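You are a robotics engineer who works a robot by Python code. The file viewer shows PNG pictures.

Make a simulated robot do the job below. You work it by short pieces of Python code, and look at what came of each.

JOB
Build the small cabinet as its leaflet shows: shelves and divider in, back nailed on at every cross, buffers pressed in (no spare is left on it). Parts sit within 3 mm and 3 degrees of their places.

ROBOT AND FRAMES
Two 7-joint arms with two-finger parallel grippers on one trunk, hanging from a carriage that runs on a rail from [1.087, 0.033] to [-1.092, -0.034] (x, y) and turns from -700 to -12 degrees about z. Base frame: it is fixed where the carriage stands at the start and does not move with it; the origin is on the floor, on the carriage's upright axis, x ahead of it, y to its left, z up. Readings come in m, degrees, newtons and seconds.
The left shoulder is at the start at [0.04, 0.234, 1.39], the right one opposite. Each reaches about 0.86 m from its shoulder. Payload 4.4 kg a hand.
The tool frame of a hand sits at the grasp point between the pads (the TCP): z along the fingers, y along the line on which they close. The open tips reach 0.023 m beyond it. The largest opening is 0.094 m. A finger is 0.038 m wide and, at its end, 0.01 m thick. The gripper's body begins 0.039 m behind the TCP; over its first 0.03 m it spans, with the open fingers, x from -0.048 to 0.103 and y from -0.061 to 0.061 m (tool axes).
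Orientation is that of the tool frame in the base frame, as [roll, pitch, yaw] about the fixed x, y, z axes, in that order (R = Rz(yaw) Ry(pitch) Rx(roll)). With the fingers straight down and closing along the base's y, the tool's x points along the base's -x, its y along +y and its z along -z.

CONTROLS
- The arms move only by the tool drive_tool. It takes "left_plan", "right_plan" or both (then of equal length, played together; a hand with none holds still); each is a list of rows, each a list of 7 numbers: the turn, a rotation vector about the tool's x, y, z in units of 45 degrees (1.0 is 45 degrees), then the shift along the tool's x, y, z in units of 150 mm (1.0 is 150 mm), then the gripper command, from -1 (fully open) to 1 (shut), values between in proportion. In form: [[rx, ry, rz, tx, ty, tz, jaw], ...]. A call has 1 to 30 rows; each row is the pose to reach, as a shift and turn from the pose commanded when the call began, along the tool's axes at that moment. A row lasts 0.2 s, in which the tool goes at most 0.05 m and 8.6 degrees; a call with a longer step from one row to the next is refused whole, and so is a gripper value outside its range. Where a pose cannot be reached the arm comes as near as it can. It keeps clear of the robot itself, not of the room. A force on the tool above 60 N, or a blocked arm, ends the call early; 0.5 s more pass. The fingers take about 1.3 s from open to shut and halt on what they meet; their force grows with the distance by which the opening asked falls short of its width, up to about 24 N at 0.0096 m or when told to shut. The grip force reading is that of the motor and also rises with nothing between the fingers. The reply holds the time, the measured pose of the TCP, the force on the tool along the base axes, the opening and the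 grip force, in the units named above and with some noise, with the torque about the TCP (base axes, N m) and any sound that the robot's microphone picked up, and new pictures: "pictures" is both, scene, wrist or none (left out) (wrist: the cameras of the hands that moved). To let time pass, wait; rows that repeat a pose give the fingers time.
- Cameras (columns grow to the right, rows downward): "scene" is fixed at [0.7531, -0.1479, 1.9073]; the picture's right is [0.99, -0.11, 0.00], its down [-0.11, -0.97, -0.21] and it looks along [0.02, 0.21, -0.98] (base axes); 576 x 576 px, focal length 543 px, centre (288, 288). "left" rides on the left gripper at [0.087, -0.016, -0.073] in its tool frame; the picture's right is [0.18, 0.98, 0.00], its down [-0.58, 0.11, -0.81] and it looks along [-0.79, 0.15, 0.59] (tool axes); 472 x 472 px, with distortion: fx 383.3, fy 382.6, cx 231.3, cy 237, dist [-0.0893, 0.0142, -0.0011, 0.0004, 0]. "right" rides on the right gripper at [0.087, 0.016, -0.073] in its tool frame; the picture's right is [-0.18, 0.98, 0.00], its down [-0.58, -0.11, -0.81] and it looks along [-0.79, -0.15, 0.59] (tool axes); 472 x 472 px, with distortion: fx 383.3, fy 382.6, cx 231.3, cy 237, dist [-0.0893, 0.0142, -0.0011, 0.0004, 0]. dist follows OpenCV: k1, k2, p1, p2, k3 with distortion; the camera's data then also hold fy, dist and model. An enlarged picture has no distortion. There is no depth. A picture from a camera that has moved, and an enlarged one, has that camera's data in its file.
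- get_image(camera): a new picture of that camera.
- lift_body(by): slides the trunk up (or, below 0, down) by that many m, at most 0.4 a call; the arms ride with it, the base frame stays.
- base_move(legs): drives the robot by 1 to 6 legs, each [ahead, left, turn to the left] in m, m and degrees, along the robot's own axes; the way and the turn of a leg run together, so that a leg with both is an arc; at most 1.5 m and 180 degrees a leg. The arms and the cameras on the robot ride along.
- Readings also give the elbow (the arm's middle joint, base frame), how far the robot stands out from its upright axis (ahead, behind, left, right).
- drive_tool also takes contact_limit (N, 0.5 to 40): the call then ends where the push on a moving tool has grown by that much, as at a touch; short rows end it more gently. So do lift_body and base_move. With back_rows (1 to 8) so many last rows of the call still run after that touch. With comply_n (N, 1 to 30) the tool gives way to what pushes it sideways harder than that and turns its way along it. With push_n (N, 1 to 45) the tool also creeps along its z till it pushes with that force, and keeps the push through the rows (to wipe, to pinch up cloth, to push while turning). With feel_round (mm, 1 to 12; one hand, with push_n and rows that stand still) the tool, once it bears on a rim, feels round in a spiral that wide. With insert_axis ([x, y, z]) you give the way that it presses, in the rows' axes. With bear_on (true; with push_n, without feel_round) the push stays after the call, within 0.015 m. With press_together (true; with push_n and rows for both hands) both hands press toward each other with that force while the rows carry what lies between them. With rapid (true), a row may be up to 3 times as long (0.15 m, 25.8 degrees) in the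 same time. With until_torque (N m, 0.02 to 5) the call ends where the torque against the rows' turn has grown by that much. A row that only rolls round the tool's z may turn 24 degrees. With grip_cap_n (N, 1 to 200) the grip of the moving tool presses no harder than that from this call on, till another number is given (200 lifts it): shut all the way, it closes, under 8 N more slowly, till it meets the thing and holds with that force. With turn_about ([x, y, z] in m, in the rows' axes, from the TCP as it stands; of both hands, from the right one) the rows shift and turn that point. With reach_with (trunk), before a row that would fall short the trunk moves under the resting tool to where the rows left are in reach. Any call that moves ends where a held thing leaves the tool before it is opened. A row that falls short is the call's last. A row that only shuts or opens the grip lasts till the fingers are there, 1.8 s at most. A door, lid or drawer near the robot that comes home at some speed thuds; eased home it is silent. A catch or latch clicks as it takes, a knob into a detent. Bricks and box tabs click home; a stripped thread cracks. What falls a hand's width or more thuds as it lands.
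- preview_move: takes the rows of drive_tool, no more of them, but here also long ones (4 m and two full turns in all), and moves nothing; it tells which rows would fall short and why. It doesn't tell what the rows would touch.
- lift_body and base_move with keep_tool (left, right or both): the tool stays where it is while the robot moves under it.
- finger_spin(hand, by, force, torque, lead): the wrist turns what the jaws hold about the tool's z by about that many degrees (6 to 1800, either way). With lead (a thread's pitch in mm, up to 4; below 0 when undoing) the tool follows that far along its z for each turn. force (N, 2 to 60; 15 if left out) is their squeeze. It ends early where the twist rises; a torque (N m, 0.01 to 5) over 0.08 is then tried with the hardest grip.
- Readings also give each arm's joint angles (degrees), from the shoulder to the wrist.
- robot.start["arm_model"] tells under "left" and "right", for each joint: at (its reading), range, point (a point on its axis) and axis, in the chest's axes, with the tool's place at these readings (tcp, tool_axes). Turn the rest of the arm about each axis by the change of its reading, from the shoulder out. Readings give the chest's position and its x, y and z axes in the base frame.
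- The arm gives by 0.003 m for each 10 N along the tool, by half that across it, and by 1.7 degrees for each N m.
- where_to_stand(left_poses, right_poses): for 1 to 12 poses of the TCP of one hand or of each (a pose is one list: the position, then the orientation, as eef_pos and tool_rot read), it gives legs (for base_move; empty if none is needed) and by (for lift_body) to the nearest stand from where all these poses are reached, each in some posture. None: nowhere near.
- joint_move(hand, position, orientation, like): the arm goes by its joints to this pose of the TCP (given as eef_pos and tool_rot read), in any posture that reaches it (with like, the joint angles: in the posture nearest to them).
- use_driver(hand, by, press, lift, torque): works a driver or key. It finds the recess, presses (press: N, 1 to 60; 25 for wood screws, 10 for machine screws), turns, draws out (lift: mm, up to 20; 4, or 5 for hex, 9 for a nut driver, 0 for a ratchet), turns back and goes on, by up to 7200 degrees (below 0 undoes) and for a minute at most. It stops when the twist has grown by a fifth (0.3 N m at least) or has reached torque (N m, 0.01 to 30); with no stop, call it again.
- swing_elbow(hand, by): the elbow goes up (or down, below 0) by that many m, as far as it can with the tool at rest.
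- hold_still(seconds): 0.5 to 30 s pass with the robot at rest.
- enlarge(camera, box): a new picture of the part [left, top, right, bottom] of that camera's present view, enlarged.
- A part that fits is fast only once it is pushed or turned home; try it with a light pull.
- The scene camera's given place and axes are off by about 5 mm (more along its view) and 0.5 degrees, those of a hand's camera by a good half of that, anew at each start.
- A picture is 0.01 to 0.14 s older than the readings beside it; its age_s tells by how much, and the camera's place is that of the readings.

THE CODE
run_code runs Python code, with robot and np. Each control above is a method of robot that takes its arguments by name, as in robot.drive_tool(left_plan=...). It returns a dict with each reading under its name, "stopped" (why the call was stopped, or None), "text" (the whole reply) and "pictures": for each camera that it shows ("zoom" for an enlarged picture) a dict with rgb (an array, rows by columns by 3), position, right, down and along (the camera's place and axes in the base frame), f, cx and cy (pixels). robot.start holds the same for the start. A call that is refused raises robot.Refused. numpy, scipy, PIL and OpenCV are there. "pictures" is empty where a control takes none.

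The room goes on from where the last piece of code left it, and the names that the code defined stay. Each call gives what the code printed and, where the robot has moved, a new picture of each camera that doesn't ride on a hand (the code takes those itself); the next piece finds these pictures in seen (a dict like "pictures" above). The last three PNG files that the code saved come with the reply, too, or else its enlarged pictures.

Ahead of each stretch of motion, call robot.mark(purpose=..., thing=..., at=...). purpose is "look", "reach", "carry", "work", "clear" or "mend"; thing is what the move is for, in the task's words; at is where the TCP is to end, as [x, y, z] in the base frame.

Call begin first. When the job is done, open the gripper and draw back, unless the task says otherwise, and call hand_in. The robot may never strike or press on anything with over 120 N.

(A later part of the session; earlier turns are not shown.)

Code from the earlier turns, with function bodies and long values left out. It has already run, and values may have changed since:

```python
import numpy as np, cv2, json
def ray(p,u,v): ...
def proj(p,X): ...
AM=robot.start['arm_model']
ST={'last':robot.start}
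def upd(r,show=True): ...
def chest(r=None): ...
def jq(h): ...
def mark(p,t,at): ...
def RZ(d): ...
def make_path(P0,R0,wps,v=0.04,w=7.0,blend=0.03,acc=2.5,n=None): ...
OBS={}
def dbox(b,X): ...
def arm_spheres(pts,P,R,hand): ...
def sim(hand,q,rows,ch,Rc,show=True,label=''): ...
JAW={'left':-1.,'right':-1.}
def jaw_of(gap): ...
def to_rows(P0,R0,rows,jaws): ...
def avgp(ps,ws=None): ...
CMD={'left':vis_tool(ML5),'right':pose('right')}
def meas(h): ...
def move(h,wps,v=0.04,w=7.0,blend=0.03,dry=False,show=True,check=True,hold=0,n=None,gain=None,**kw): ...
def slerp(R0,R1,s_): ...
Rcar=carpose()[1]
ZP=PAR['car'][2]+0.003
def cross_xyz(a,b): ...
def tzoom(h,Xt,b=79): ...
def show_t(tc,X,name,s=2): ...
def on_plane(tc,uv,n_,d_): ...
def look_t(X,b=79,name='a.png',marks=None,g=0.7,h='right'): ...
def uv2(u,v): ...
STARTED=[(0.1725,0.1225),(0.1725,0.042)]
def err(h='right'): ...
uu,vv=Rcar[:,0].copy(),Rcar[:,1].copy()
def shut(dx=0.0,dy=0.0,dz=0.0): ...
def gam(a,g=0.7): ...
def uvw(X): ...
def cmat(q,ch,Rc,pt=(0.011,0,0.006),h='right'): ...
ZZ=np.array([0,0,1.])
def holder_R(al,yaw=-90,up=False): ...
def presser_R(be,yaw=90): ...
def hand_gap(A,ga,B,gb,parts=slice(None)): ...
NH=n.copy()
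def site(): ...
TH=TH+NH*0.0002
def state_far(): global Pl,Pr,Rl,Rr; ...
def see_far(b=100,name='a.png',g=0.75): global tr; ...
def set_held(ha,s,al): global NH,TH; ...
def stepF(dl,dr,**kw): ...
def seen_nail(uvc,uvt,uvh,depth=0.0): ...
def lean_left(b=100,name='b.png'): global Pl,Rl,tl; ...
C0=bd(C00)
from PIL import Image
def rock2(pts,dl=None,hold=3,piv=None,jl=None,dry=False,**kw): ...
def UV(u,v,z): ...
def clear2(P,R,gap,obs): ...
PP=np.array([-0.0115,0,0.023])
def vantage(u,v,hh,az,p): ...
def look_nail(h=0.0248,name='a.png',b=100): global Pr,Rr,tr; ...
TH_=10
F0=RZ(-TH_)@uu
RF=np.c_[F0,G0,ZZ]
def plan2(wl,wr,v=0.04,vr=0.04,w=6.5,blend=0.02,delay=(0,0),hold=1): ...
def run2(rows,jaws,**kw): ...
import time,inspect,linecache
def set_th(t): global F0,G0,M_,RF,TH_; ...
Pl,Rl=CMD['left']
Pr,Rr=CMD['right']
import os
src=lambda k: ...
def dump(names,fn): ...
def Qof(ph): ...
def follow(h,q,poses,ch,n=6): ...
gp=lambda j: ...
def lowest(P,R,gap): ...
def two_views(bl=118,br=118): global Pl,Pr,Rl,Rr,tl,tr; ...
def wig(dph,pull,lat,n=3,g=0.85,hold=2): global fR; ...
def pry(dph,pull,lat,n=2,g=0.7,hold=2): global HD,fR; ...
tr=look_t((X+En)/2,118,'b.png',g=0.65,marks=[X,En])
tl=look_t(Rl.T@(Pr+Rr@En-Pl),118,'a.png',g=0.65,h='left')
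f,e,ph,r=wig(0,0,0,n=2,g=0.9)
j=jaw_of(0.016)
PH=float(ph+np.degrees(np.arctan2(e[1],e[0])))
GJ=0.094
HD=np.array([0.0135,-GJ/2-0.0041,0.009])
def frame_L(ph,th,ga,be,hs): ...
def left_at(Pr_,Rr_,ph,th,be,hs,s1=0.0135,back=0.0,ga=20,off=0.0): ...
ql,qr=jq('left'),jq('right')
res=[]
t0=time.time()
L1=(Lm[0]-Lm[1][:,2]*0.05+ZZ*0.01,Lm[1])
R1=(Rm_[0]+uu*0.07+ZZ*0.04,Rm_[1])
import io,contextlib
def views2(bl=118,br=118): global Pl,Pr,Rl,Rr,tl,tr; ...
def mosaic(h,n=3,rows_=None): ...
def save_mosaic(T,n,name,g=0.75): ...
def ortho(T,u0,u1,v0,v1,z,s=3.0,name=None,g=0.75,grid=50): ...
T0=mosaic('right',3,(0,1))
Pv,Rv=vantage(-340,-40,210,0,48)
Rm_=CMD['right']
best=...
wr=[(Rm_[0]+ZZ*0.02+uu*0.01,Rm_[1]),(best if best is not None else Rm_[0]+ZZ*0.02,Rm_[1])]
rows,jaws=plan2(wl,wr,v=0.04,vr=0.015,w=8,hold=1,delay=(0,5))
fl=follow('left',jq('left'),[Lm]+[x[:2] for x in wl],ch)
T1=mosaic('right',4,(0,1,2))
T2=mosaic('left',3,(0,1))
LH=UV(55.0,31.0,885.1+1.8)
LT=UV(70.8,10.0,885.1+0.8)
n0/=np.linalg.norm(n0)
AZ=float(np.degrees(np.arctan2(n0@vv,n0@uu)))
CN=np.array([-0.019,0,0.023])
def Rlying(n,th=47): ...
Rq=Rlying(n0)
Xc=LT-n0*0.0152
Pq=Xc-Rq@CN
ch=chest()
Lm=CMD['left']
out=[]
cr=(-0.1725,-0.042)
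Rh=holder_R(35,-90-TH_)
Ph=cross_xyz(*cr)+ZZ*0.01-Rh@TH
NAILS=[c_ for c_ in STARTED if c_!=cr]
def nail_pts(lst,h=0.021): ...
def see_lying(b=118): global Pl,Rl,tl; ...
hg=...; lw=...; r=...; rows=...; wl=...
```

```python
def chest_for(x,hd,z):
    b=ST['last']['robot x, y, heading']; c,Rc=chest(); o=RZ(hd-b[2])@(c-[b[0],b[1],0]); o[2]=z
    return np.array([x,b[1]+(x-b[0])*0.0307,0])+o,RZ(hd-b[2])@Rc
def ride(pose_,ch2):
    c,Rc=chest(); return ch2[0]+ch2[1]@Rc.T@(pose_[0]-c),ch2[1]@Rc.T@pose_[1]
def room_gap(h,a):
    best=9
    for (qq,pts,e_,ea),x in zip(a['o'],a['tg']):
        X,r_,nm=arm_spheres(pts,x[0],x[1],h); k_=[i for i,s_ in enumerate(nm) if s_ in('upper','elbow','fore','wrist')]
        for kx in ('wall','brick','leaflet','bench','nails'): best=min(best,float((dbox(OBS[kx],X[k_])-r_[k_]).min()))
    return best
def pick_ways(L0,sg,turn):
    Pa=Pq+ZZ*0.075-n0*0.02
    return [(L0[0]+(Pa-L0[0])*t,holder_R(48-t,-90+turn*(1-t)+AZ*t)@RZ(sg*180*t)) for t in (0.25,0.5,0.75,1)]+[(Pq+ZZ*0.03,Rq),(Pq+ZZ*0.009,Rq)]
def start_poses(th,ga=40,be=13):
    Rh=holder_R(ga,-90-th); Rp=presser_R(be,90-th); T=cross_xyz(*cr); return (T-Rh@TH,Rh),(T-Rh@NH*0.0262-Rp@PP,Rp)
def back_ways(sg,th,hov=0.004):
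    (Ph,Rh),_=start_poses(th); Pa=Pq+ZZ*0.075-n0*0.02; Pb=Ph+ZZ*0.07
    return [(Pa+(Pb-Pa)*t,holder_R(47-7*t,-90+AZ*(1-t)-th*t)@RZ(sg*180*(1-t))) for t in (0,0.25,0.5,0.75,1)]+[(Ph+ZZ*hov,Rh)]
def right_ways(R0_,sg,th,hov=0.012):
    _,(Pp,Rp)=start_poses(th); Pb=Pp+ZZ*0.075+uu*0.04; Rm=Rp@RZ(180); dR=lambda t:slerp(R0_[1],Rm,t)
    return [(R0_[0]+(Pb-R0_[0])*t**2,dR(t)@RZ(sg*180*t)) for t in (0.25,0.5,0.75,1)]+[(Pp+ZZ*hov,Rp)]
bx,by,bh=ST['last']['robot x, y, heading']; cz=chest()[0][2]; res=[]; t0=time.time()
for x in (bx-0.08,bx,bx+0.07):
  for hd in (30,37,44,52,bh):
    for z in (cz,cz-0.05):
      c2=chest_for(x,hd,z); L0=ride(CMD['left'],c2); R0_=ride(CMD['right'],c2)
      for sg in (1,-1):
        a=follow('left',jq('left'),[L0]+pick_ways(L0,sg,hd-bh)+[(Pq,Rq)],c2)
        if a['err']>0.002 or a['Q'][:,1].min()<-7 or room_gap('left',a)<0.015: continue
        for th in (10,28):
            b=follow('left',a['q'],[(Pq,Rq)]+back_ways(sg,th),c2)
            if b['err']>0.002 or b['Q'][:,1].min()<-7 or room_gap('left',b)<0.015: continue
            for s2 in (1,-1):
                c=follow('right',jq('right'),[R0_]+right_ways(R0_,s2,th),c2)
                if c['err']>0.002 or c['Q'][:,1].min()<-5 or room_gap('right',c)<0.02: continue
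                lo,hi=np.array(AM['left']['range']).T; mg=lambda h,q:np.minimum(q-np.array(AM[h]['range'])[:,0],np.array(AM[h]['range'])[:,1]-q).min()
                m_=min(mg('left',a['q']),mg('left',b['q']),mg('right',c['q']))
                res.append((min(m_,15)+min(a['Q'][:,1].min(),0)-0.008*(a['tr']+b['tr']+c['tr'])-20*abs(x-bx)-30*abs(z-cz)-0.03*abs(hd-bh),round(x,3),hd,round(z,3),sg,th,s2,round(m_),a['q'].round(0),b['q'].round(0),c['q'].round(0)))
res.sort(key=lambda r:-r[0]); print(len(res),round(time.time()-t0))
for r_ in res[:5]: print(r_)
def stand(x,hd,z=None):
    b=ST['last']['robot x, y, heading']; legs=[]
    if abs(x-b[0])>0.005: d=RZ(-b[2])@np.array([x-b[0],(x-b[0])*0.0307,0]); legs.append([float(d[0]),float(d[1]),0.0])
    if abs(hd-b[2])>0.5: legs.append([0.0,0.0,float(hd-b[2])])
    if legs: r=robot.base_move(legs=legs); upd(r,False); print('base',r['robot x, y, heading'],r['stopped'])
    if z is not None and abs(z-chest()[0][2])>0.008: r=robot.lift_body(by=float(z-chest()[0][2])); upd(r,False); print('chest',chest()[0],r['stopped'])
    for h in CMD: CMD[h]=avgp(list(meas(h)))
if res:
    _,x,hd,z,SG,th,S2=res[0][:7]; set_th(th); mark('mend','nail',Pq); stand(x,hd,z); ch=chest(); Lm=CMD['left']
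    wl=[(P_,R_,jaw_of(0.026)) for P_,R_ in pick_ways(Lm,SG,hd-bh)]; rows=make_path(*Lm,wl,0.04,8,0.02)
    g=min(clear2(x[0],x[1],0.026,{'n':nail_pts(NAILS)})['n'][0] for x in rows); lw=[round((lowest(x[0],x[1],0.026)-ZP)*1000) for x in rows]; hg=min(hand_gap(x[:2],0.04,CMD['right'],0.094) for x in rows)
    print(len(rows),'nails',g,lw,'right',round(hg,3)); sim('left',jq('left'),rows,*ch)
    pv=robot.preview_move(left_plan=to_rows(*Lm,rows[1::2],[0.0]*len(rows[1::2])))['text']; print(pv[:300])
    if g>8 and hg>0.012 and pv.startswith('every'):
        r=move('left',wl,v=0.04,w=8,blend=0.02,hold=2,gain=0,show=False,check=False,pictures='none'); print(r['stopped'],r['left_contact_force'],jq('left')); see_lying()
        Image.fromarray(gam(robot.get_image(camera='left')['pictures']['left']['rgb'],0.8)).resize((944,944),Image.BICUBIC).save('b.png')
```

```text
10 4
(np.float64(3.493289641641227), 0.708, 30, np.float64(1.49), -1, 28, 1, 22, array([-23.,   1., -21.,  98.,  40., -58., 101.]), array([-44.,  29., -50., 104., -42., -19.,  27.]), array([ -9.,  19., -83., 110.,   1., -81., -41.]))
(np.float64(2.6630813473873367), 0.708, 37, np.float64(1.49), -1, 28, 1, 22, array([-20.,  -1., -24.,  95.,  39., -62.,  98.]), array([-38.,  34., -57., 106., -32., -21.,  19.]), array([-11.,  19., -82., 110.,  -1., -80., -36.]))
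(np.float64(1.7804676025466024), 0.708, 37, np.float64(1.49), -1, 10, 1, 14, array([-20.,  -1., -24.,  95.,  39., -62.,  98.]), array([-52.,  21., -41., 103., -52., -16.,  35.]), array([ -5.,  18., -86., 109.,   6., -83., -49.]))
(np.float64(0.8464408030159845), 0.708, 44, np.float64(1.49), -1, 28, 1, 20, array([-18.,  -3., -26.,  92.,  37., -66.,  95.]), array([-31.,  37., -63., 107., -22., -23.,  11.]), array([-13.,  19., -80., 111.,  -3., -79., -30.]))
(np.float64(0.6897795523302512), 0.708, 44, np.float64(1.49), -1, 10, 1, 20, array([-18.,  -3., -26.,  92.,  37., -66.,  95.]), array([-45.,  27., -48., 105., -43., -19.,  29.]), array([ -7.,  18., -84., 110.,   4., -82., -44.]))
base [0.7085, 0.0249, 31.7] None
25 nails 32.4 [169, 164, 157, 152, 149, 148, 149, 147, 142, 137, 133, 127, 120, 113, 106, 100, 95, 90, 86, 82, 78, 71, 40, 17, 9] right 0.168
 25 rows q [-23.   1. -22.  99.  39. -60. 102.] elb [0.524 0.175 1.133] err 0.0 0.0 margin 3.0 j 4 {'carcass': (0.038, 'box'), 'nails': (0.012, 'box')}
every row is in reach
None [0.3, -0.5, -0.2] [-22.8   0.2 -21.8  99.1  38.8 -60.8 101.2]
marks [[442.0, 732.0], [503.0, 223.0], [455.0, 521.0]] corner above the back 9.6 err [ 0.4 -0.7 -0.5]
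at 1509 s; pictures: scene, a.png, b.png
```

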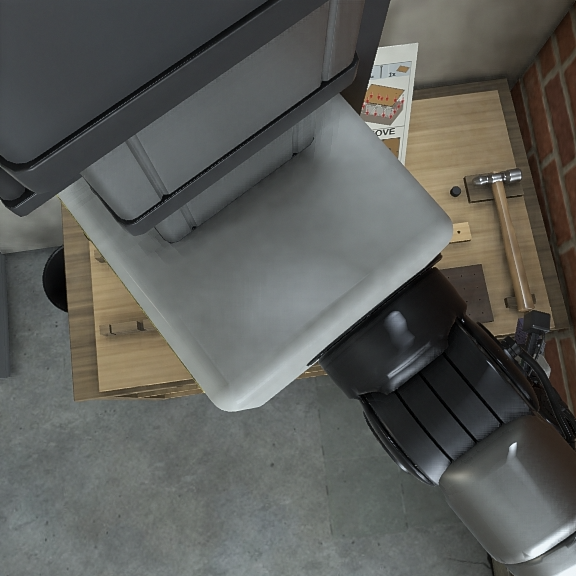

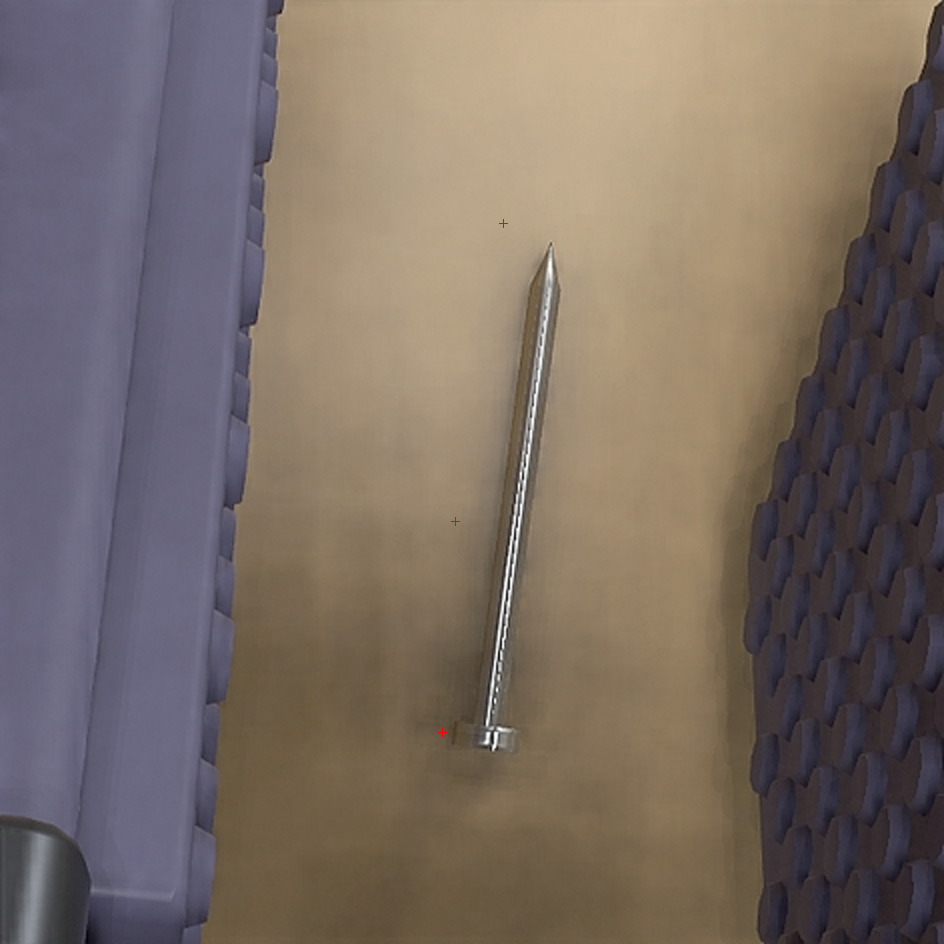

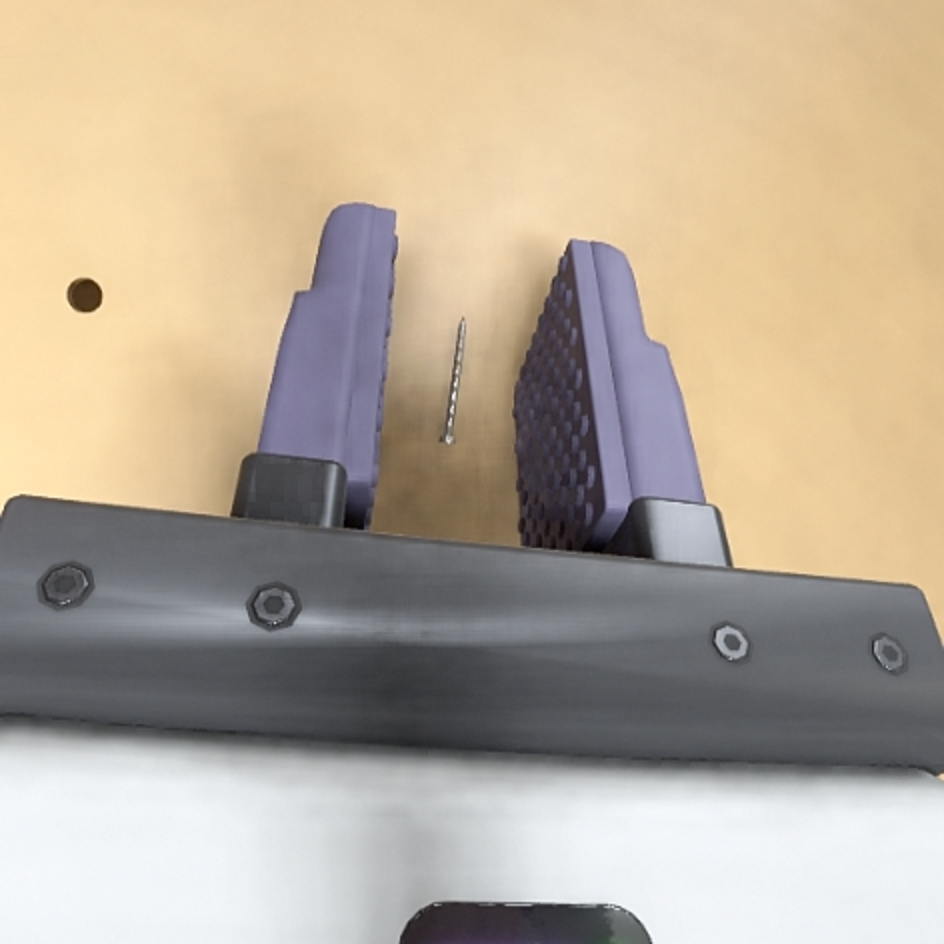

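```python
def onw(uv,h): return Pl+Rl@on_plane(tl,uv2(*uv),Rl[2],ZP+h-Pl[2])
LT,LH=onw((551,243),0.0007),onw((487,750),0.0018); print('length',np.linalg.norm(LT-LH)); n0=LT-LH; n0[2]=0; n0/=np.linalg.norm(n0); AZ=float(np.degrees(np.arctan2(n0@vv,n0@uu)))
Rq=Rlying(n0); Xc=(LT+LH)/2-n0*0.0022; Xc[2]=ZP; Pq=Xc-Rq@CN
def cstate():
    global Pl,Rl
    Pl,Rl=avgp(list(meas('left'))); e=Pl+Rl@CN-Xc; return np.array([e@n0,e@np.cross(ZZ,n0),e[2]])*1000
def lgo(d,fr,Re=None,j=None,hold=2):
    Pc,Rc=CMD['left']; Re=Rc if Re is None else Re; j=JAW['left'] if j is None else j; X=Pc+Rc@CN; rows=[]
    for a,b in list(fr)+[(1,1)]*hold: R_=slerp(Rc,Re,a); rows.append((X+np.r_[d[:2]*a,d[2]*b]-R_@CN,R_))
    r=robot.drive_tool(left_plan=to_rows(Pc,Rc,rows,[j]*len(rows)),pictures='none'); upd(r,False); CMD['left']=rows[-1]; JAW['left']=j
    f=np.array(r.get('left_mean force',r['left_contact_force'])); e=cstate(); print('corner',e.round(1),'F',f.round(1),r['left_finger_gap'],r['stopped'] or ''); return f,e
mark('reach','nail',Pq); cstate()
f,e=lgo(Xc+ZZ*0.0018-Pl-Rl@CN,((0.6,0.4),(1,0.85),(1,1)),Rq@Rl.T@CMD['left'][1])
d=Xc-Pl-Rl@CN; d[:2]*=0.7; d[2]-=0.0012; f,e=lgo(d,((0.8,0.3),(1,0.75),(1,1)))
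for i in range(4):
    if f[2]>2.5: break
    f,e=lgo(-ZZ*0.0009,((1,1),))
see_lying(); os.replace('a.png','a0.png'); got=False
if f[2]>2.0 and abs(e[0])<2.2:
    j=jaw_of(0.005); r=robot.drive_tool(left_plan=[[0,0,0,0,0,0,j]],pictures='none'); upd(r,False)
    r=robot.drive_tool(left_plan=[[0,0,0,0,0,0,1]]*2,pictures='none'); upd(r,False); JAW['left']=1.0; e=cstate(); print('shut',r['left_finger_gap'],r['left_grasp_force'],r['left_contact_force'],e.round(1))
    set_held(15.3-e[0],1.4,float(np.degrees(np.arcsin(-Rl[2,2])))-2.3); print('TH',TH*1000,NH)
    if r['left_finger_gap']>=0.0003:
        mark('carry','nail',start_poses(TH_)[0][0]); f,e=lgo(ZZ*0.012,((0,0.15),(0,0.5),(1,1)),hold=1); got=ST['last']['left_finger_gap']>=0.0003
if got:
    wl=back_ways(SG,TH_); wl=wl[:-1]+[(wl[-1][0]+ZZ*0.02,wl[-1][1]),wl[-1]]
    wr=[(P_,R_,jaw_of(0.02)) for P_,R_ in right_ways(CMD['right'],S2,TH_)]; wr=wr[:-1]+[(wr[-1][0]+ZZ*0.015+F0*0.012,wr[-1][1]),wr[-1]]
    for dl in (4,9,14):
        rows,jaws=plan2(wl,wr,v=0.04,vr=0.04,w=7.5,hold=2,delay=(0,dl))
        hg=[hand_gap(a[:2],0.001,b[:2],gp(jb)) for a,b,jb in zip(rows['left'],rows['right'],jaws['right'])]
        g=min(clear2(x[0],x[1],0.026,{'n':nail_pts(NAILS)})['n'][0] for h in rows for x in rows[h]); print('nails',g)
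        pv=robot.preview_move(**{h+'_plan':to_rows(*CMD[h],rows[h][1::2],jaws[h][1::2]) for h in rows})['text']; print(pv[:200])
        if min(hg[:-6])>0.012 and min(hg)>0.002 and g>12 and pv.startswith('every'):
            run2(rows,jaws); see_far(79); print(jq('left'),jq('right'),(err('left')*1000).round(1),(err()*1000).round(1)); break
```

```text
length 0.026282847798078813
corner [0.8 0.5 2.9] F [-0.2  0.  -0.4] 0.0258 
corner [ 0.2 -1.1  0.2] F [-0.2 -0.1  5.7] 0.0258 
marks [[441.0, 747.0], [509.0, 207.0], [492.0, 523.0]] corner above the back 0.2 err [ 2.7  0.2 -1.7]
shut 0.0005 24.3 [-0.7, -0.1, 6.0] [ 0.3 -1.9  0.2]
TH [-8.2188  0.     33.5848] [0.6456 0.     0.7637]
corner [ 0.1 -1.5 10.5] F [-0.6  0.8  0.5] 0.0005 
30 rows; hand gaps [174, 173, 177, 181, 181, 183, 192, 209, 228, 236, 234, 223, 215, 207, 189, 167, 147, 130, 112, 89, 63, 37, 11, 3, 3, -6, 2, 7, 7, 7]
left 30 rows q [-43.  30. -51. 105. -38. -19.  24.] elb [0.351 0.271 1.231] err 0.0 0.0 margin 21.0 j 1 {'carcass': (0.045, 'box'), 'nails': (0.02, 'box')}
right 30 rows q [-10.  18. -83. 110.   1. -80. -40.] elb [ 0.865 -0.263  1.13 ] err 0.0 0.0 margin 1.0 j 4 {}
arm to arm -0.001
nails 37.4
every row is in reach
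33 rows; hand gaps [174, 173, 177, 181, 181, 182, 189, 199, 214, 232, 244, 254, 268, 278, 276, 263, 253, 245, 238, 225, 213, 196, 181, 161, 135, 107, 76, 45, 29, 15, 7, 7, 7]
left 33 rows q [-43.  30. -51. 105. -38. -19.  24.] elb [0.351 0.271 1.231] err 0.0 0.0 margin 21.0 j 1 {'carcass': (0.045, 'box'), 'nails': (0.02, 'box')}
right 33 rows q [-10.  18. -83. 110.   1. -80. -40.] elb [ 0.865 -0.263  1.13 ] err 0.0 0.0 margin 1.0 j 4 {}
arm to arm 0.011
nails 37.4
every row is in reach
None [-0.2, 0.1, 0.1] [0.0, 0.1, -0.5] 0.0005 0.0198 []
FGZ: tip [0.2 0.1 4.1] head [ 0.2  0.1 30.3] finger [ 1.   0.7 39.1] head in right [-10.2   0.6  31.8]
marks [[461.0, 130.0], [463.0, 223.0], [503.0, 894.0]]
[-42.6  30.3 -51.9 104.8 -39.3 -19.6  24.7] [ -9.7  18.6 -82.8 110.1   1.  -80.2 -39.9] [-0.1  0.1  0.1] [ 0.8 -0.7 -1. ]
at 1521 s; pictures: scene, a0.png, a.png
```

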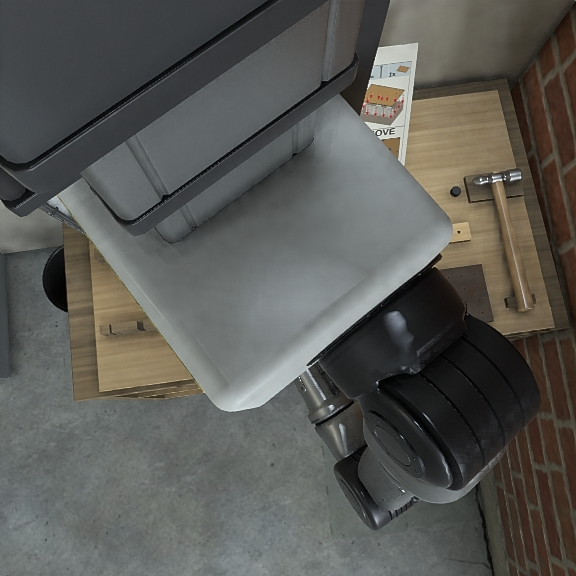

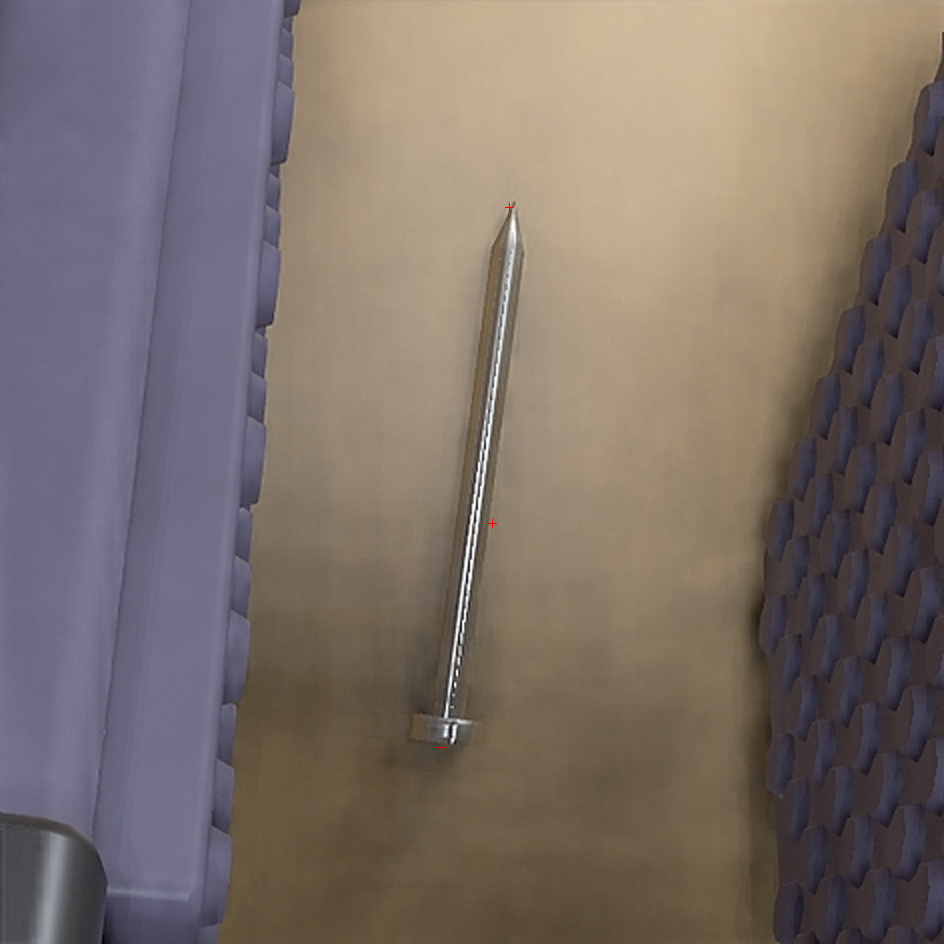

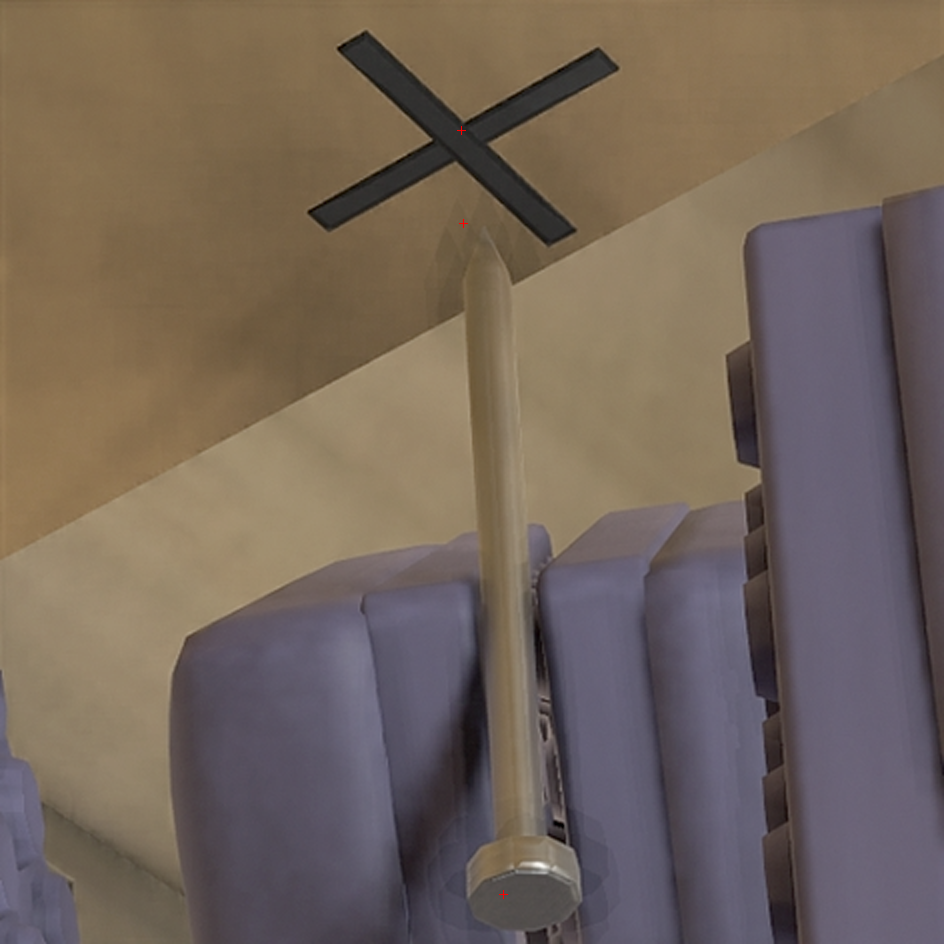

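```python
print(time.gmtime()[3:6]); c,T,Hd=state_far()
def at_depth(uv,X):
    o,d=ray(tr,*uv2(*uv)); return Pr+Rr@(o+d*((Rr.T@(X-Pr)-o)@d))
OFF=(at_depth((484,228),T)-T+at_depth((524,899),Hd)-Hd)/2; Cw=Pr+Rr@on_plane(tr,uv2(463,139),Rr[2],ZP-Pr[2]); print('offset',(RF.T@OFF*1000).round(1),'cross',(RF.T@(Cw-c)*1000).round(1))
def errs(above):
    with contextlib.redirect_stdout(io.StringIO()): c,T,Hd=state_far()
    dl=RF.T@(Cw-T-OFF)*1000; dr=RF.T@(Hd+OFF-Pr-Rr@(PP+[0,0,above*0.001]))*1000; return dl,dr
dl,dr=errs(2.6); dr=dr+dl; print(dl.round(1),dr.round(1))
print('gap when pinned',[round(hand_gap((Pl+RF@dl*0.001,Rl),0.001,(Pr+RF@dr*0.001+Rr[:,2]*0.0026,Rr),0.0,s_)*1000,1) for s_ in (slice(0,2),slice(2,None))])
mark('carry','nail',Pl+RF@dl*0.001)
F=stepF([dl*[0.7,0.7,0.25],dl*[1,1,0.6],dl+[0,0,0.9]],[dr*[0.6,0.6,0.25],dr*[1,1,0.65],dr+[0,0,1.5]],hold=2); dl,dr=errs(2.6); print(dl.round(1),dr.round(1))
d=dl*[0.8,0.8,1]+[0,0,-0.7]; d2=(dr+dl)*[0.8,0.8,1]; F=stepF([d*[1,1,0.3],d],[d2*[1,1,0.5],d2],hold=2); dl,dr=errs(2.6); print(dl.round(1),dr.round(1))
if F['left'][2]<1.0: F=stepF([0,0,-0.7],None,fr=(1,),hold=2); dl,dr=errs(2.6); print(dl.round(1),dr.round(1))
see_far(79); print('err',(err()*1000).round(1)); print((RF.T@cmat(jq('right'),*chest(),pt=tuple(PP))@RF).round(2))
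```

```text
(17, 8, 10)
FGZ: tip [0.2 0.1 4.1] head [ 0.2  0.1 30.3] finger [ 1.   0.7 39.1] head in right [-10.2   0.6  31.8]
offset [-0.2 -0.6  0.2] cross [-0.4  0.   0. ]
[-0.4  0.5 -4.2] [ -0.7  -0.7 -10.4]
gap when pinned [1.6, 3.4]
FL [ 0.   0.2 -0.2] FR [-0.1  0.2 -0.4] gaps 0.0005 0.0198 grip 24.1  []
[-0.3 -0.2 -1.7] [1.7 0.3 0.7]
FL [-1.4 -0.2  5.4] FR [0.  0.2 0.4] gaps 0.0005 0.0198 grip 24.5  []
[-0.3 -0.7  0.1] [-0.1  0.5  0.8]
FGZ: tip [ 0.1  1.3 -0.3] head [ 0.1  1.3 25.9] finger [ 0.6  0.2 27.8] head in right [-11.6  -1.2  25. ]
marks [[473.0, 144.0], [432.0, 140.0], [470.0, 845.0]]
err [ 0.3 -0.8  0.5]
[[ 0.88  0.04 -0.2 ]
 [ 0.04  0.96  0.07]
 [-0.2   0.07  0.42]]
at 1523 s; pictures: scene, a.png
```

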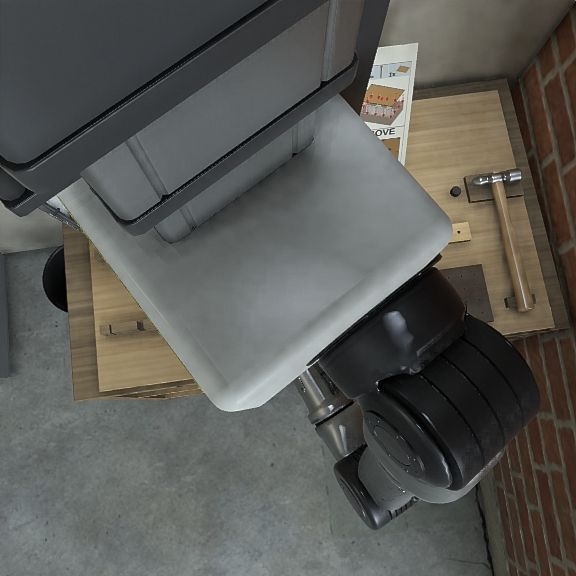

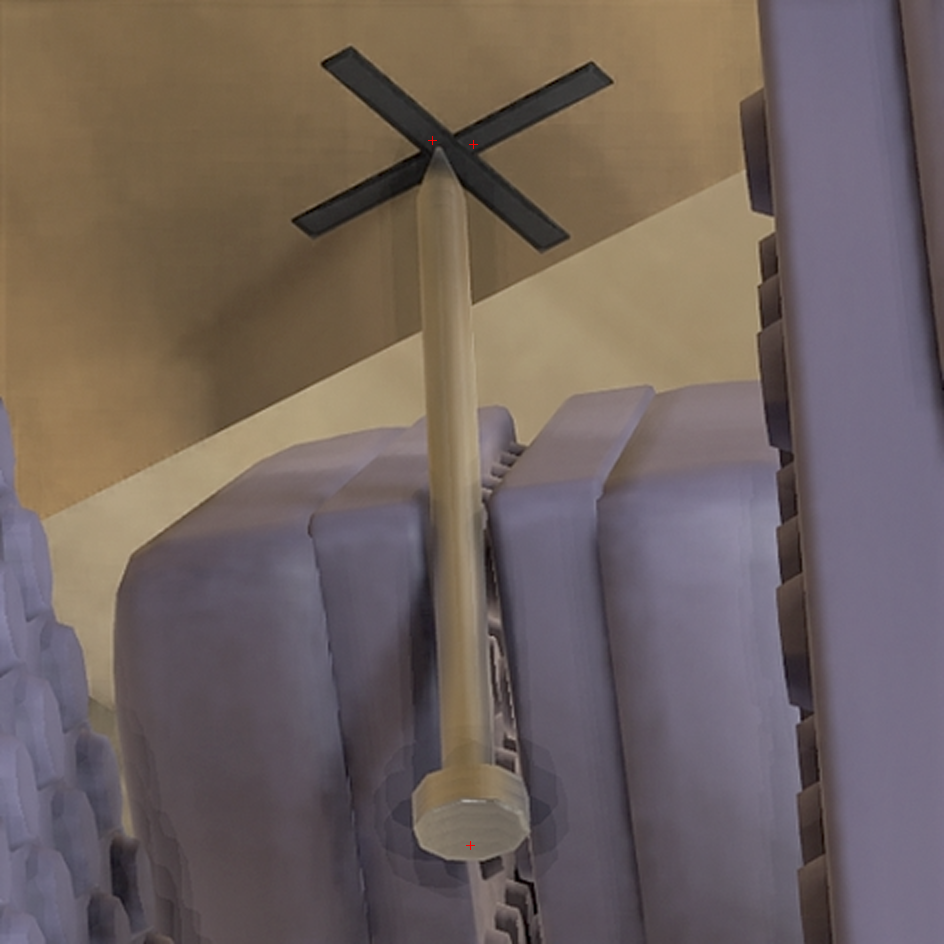

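```python
Cw,Tw,Hw=seen_nail((443,150),(439,148),(471,830),0.0002); Hr0=Rr.T@(Hw-Pr)
tpl=tr['rgb0'][380:436,203:269].copy(); p0=np.array([203,380]); hp0=np.array(uv2(471,830))
def head_now():
    global Pr,Rr,tr
    Pr,Rr=avgp(list(meas('right'))); Hm=Rr.T@(Hw-Pr); tr=tzoom('right',Hm+Rr.T@[0,0,-0.008],79)
    cc=cv2.matchTemplate(tr['rgb'],tpl,cv2.TM_CCOEFF_NORMED); v_,u_=np.unravel_index(cc.argmax(),cc.shape); uv=hp0+np.array([u_,v_])-p0
    X=on_plane(tr,uv,Rr[2],Hw[2]-Pr[2]); print('head seen',(X*1000).round(1),'by pose',(Hm*1000).round(1),round(float(cc.max()),2),'err',(err()*1000).round(1)); return X if cc.max()>0.8 else Hm
mark('work','nail',CMD['right'][0]+RF@np.array([0.001,0.001,-0.006])); X=head_now()
for i in range(3):
    if abs(X[1])<0.00045: break
    F=stepF(None,RF.T@Rr@np.array([0,X[1]*1000*1.1,0.15]),fr=(1,),hold=2); X=head_now()
show_t(tr,[X],'b0.png'); Hw2=Pr+Rr@X; Cn=RF.T@cmat(jq('right'),*chest(),pt=tuple(PP))@RF; NA=(Hw-Tw)/np.linalg.norm(Hw-Tw); a=RF.T@NA; pinned=False
def finger():
    global Pr,Rr
    Pr,Rr=avgp(list(meas('right'))); e=RF.T@(Pr+Rr@np.r_[X[:2],0.023]-Hw2)*1000; print('   finger - head',e.round(1)); return e
if abs(X[1])<0.0009 and X[0]>-0.013:
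    shut(); e=finger(); z0=np.array([0,-e[1]*0.5,-(e[2]-0.3)]); d=-Cn@(a*8.5)
    F=stepF(None,[z0,z0+d*0.5,z0+d],hold=3); e=finger()
    if F['right'][2]<6.5: F=stepF(None,-Cn@(a*(9-F['right'][2])),fr=(0.6,1),hold=2); e=finger()
    if F['right'][2]>6 and abs(e[1])<1.0 and np.abs(F['right'][:2]).max()<3:
        j=jaw_of(0.016); mark('clear','nail',CMD['left'][0]+RF@np.array([-0.028,-0.006,0.032]))
        r=robot.drive_tool(left_plan=[[0,0,0,0,0,0,j]]*2,pictures='none'); upd(r,False); JAW['left']=j; f=RF.T@np.array(r['right_contact_force']); print('left open',r['left_finger_gap'],f.round(1)); e=finger()
        if f[2]>4.5 and abs(f[0])<3.4:
            dl=[(-3.5,-0.5,4),(-9,-1.5,10),(-16,-3.5,18),(-23,-5,26),(-28,-6,32)]; t_=-Cn@(a*max(0,10-f[2]))
            pts=[(*(t_*min(1,(i+1)/2)),p_) for i,p_ in enumerate((0,0,-1.5,-4,-6.5,-8))]; pv=np.r_[X[0]+0.001,0,0.023]
            rock2(pts,dl,piv=pv,dry=True); f=rock2(pts,dl,jl=jaw_of(0.020),piv=pv); e=finger()
lean_left(100); t2=look_t(Rl.T@(site()+ZZ*0.025-Pl),24,'a.png',g=0.5,marks=[Rl.T@(site()+ZZ*0.0262-Pl)],h='left')
```

```text
point - cross FG [0.1 0.1] uv [0.2 0. ] lean F,G [2.2 0.1] head in right [-10.7  -1.   24.7] cross - model [-0.1  1.   0. ]
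head seen [-10.7  -1.   24.7] by pose [-10.7  -1.   24.7] 0.93 err [ 0.3 -0.8  0.5]
FL [-1.3  0.1  5.4] FR [-0.1  0.4  0.3] gaps 0.0005 0.0198 grip 24.5  []
head seen [-11.3   0.1  24.9] by pose [-10.8  -0.6  24.8] 0.91 err [ 0.5 -0.1  0.3]
shut 0.0001 19.0 [0.3, 0.3, 0.0]
   finger - head [-0.2 -0.   2.1]
FL [-0.5 -0.1  4.5] FR [ 0.6 -0.2  6.7] gaps 0.0005 0.0001 grip 24.2  []
   finger - head [ 1.3 -1.   0.1]
left open 0.015 [0.3 0.7 6.3]
   finger - head [ 1.3 -1.1 -0.2]
[2.3, 3.4, 11.7, 16.8, 19.0, 16.8, 16.8, 16.8, 16.8]
FR [ 1.5  0.2 11.6] FL [ 0.5 -0.4  0.2] M [0.01 0.17 0.01] finger [ 3.4  1.  25.2] pitch 5.3  []
   finger - head [ 3.1  0.5 -0.8]
left marks [[504.0, 224.0], [441.0, 759.0], [458.0, 613.0]]
at 1529 s; pictures: scene, b0.png, b.png, a.png
```

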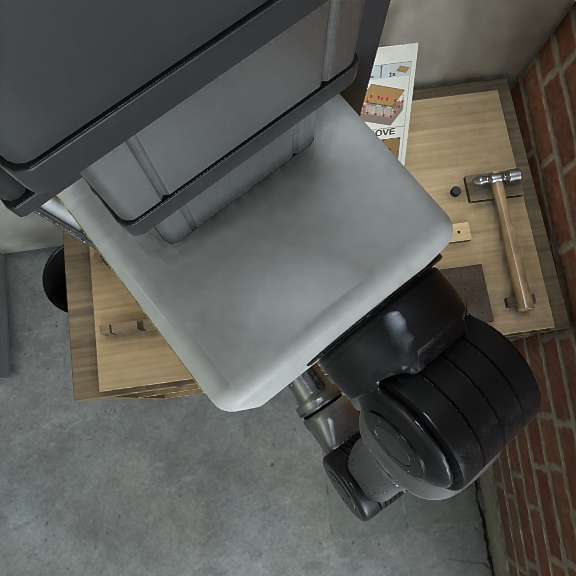

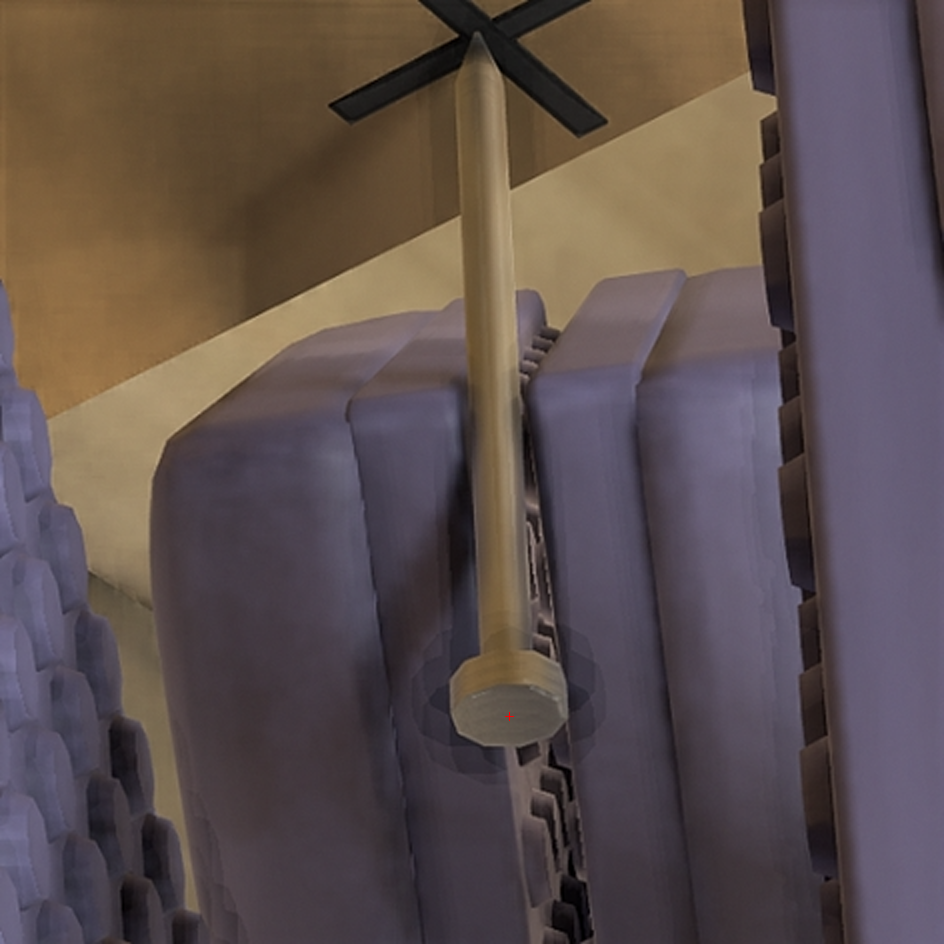

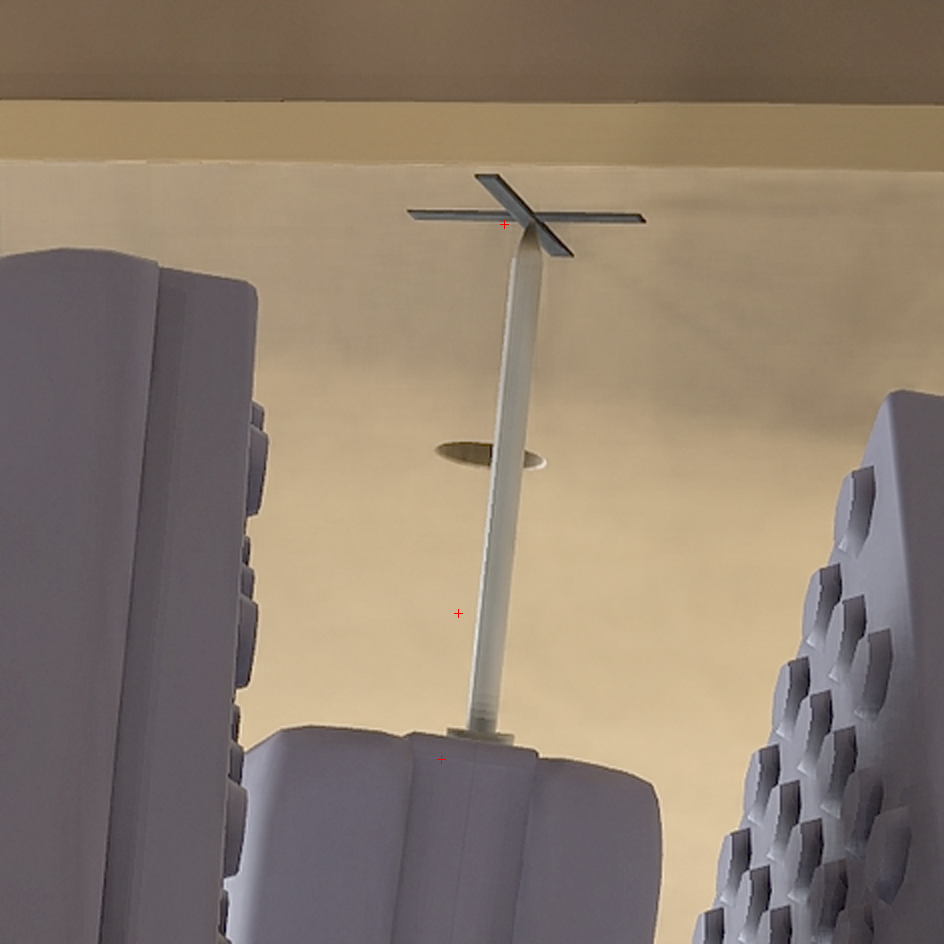

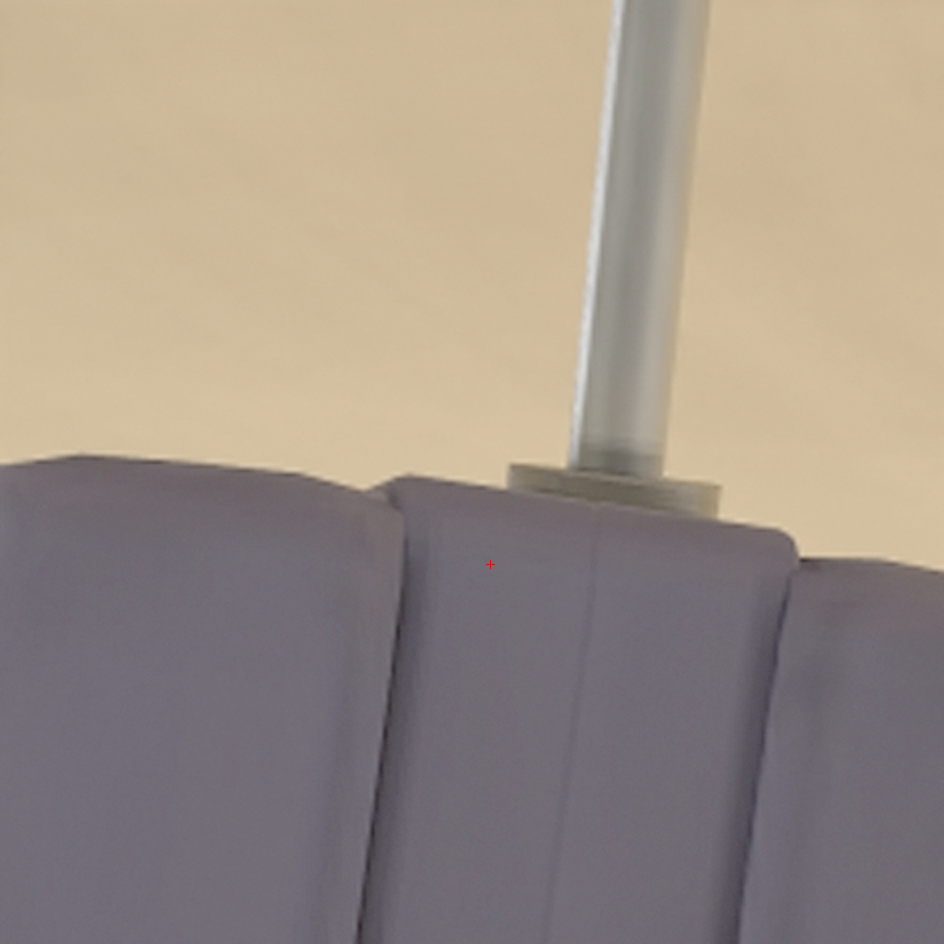

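```python
mark('work','nail',CMD['right'][0]+RF@np.array([-0.003,0,-0.006])); Cn=RF.T@cmat(jq('right'),*chest(),pt=tuple(PP))@RF
F=stepF(None,[-3.3,-0.9,0.5],fr=(0.4,0.8,1),hold=3); e=finger()
if e[0]>1.2 and F['right'][2]>7: F=stepF(None,[-min(1.6,e[0]-0.3),-0.5*(e[1]+0.4),0.2],fr=(0.6,1),hold=3); e=finger()
lean_left(100,'b0.png')
for N in (18,26):
    f=F['right']
    if f[2]<6 or np.abs(f[:2]).max()>3.5: break
    d=-Cn@np.array([0.02*(N-f[2]),0,N-f[2]])+[0,0,-0.45]; d[:2]-=np.clip((e[:2]-[0.4,-0.5])*0.6,-0.8,0.8)
    F=stepF(None,d,fr=(0.4,0.8,1),hold=3); e=finger()
lean_left(100,'b.png')
if F['right'][2]>22 and e[2]<-1.0:
    f=F['right']; F=stepF(None,Cn@(f-[0.2,0,10]),fr=(0.3,0.65,0.9,1),hold=2); e=finger()
    d=Cn@F['right']; F=stepF(None,[d*0.5,d*0.95,d+[0,0,1.5],d+[0,0,3.0]],hold=1); e=finger()
    j=jaw_of(0.020); r=robot.drive_tool(right_plan=[[0,0,0,0,0,0,j]],pictures='none'); upd(r,False); JAW['right']=j
    look_nail(b=79); lean_left(100,'c.png'); print('err',(err()*1000).round(1))
```

```text
FL [-0.2  0.1  0. ] FR [ 0.4 -0.  10. ] gaps 0.02 0.0001 grip 0.0  []
   finger - head [-0.7 -1.5  0.1]
left marks [[505.0, 225.0], [442.0, 760.0], [459.0, 614.0]]
FL [0.2 0.2 0.1] FR [ 1.1 -0.8 17.2] gaps 0.02 0.0001 grip 0.0  []
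   finger - head [ 0.3 -1.8 -1.3]
FL [ 0.1 -0.2  0.3] FR [ 2.6 -1.1 26.3] gaps 0.02 0.0001 grip 0.1  []
   finger - head [ 1.8 -0.8 -1.9]
left marks [[512.0, 216.0], [448.0, 753.0], [466.0, 606.0]]
FL [0.2 0.1 0.1] FR [ 1.1  0.4 10.2] gaps 0.02 0.0001 grip 0.0  []
   finger - head [ 2.2 -1.3 -1.6]
FL [-0.3 -0.3  0. ] FR [-0.2  0.1  0.1] gaps 0.02 0.0001 grip 0.0  []
   finger - head [ 1.4 -1.4  1.4]
marks [[460.0, 159.0], [480.0, 748.0]] head in tool [-13.1  -0.7  25.9]
left marks [[506.0, 223.0], [443.0, 757.0], [460.0, 611.0]]
err [ 0.6  1.1 -0.5]
at 1537 s; pictures: scene, b.png, a.png, c.png
```

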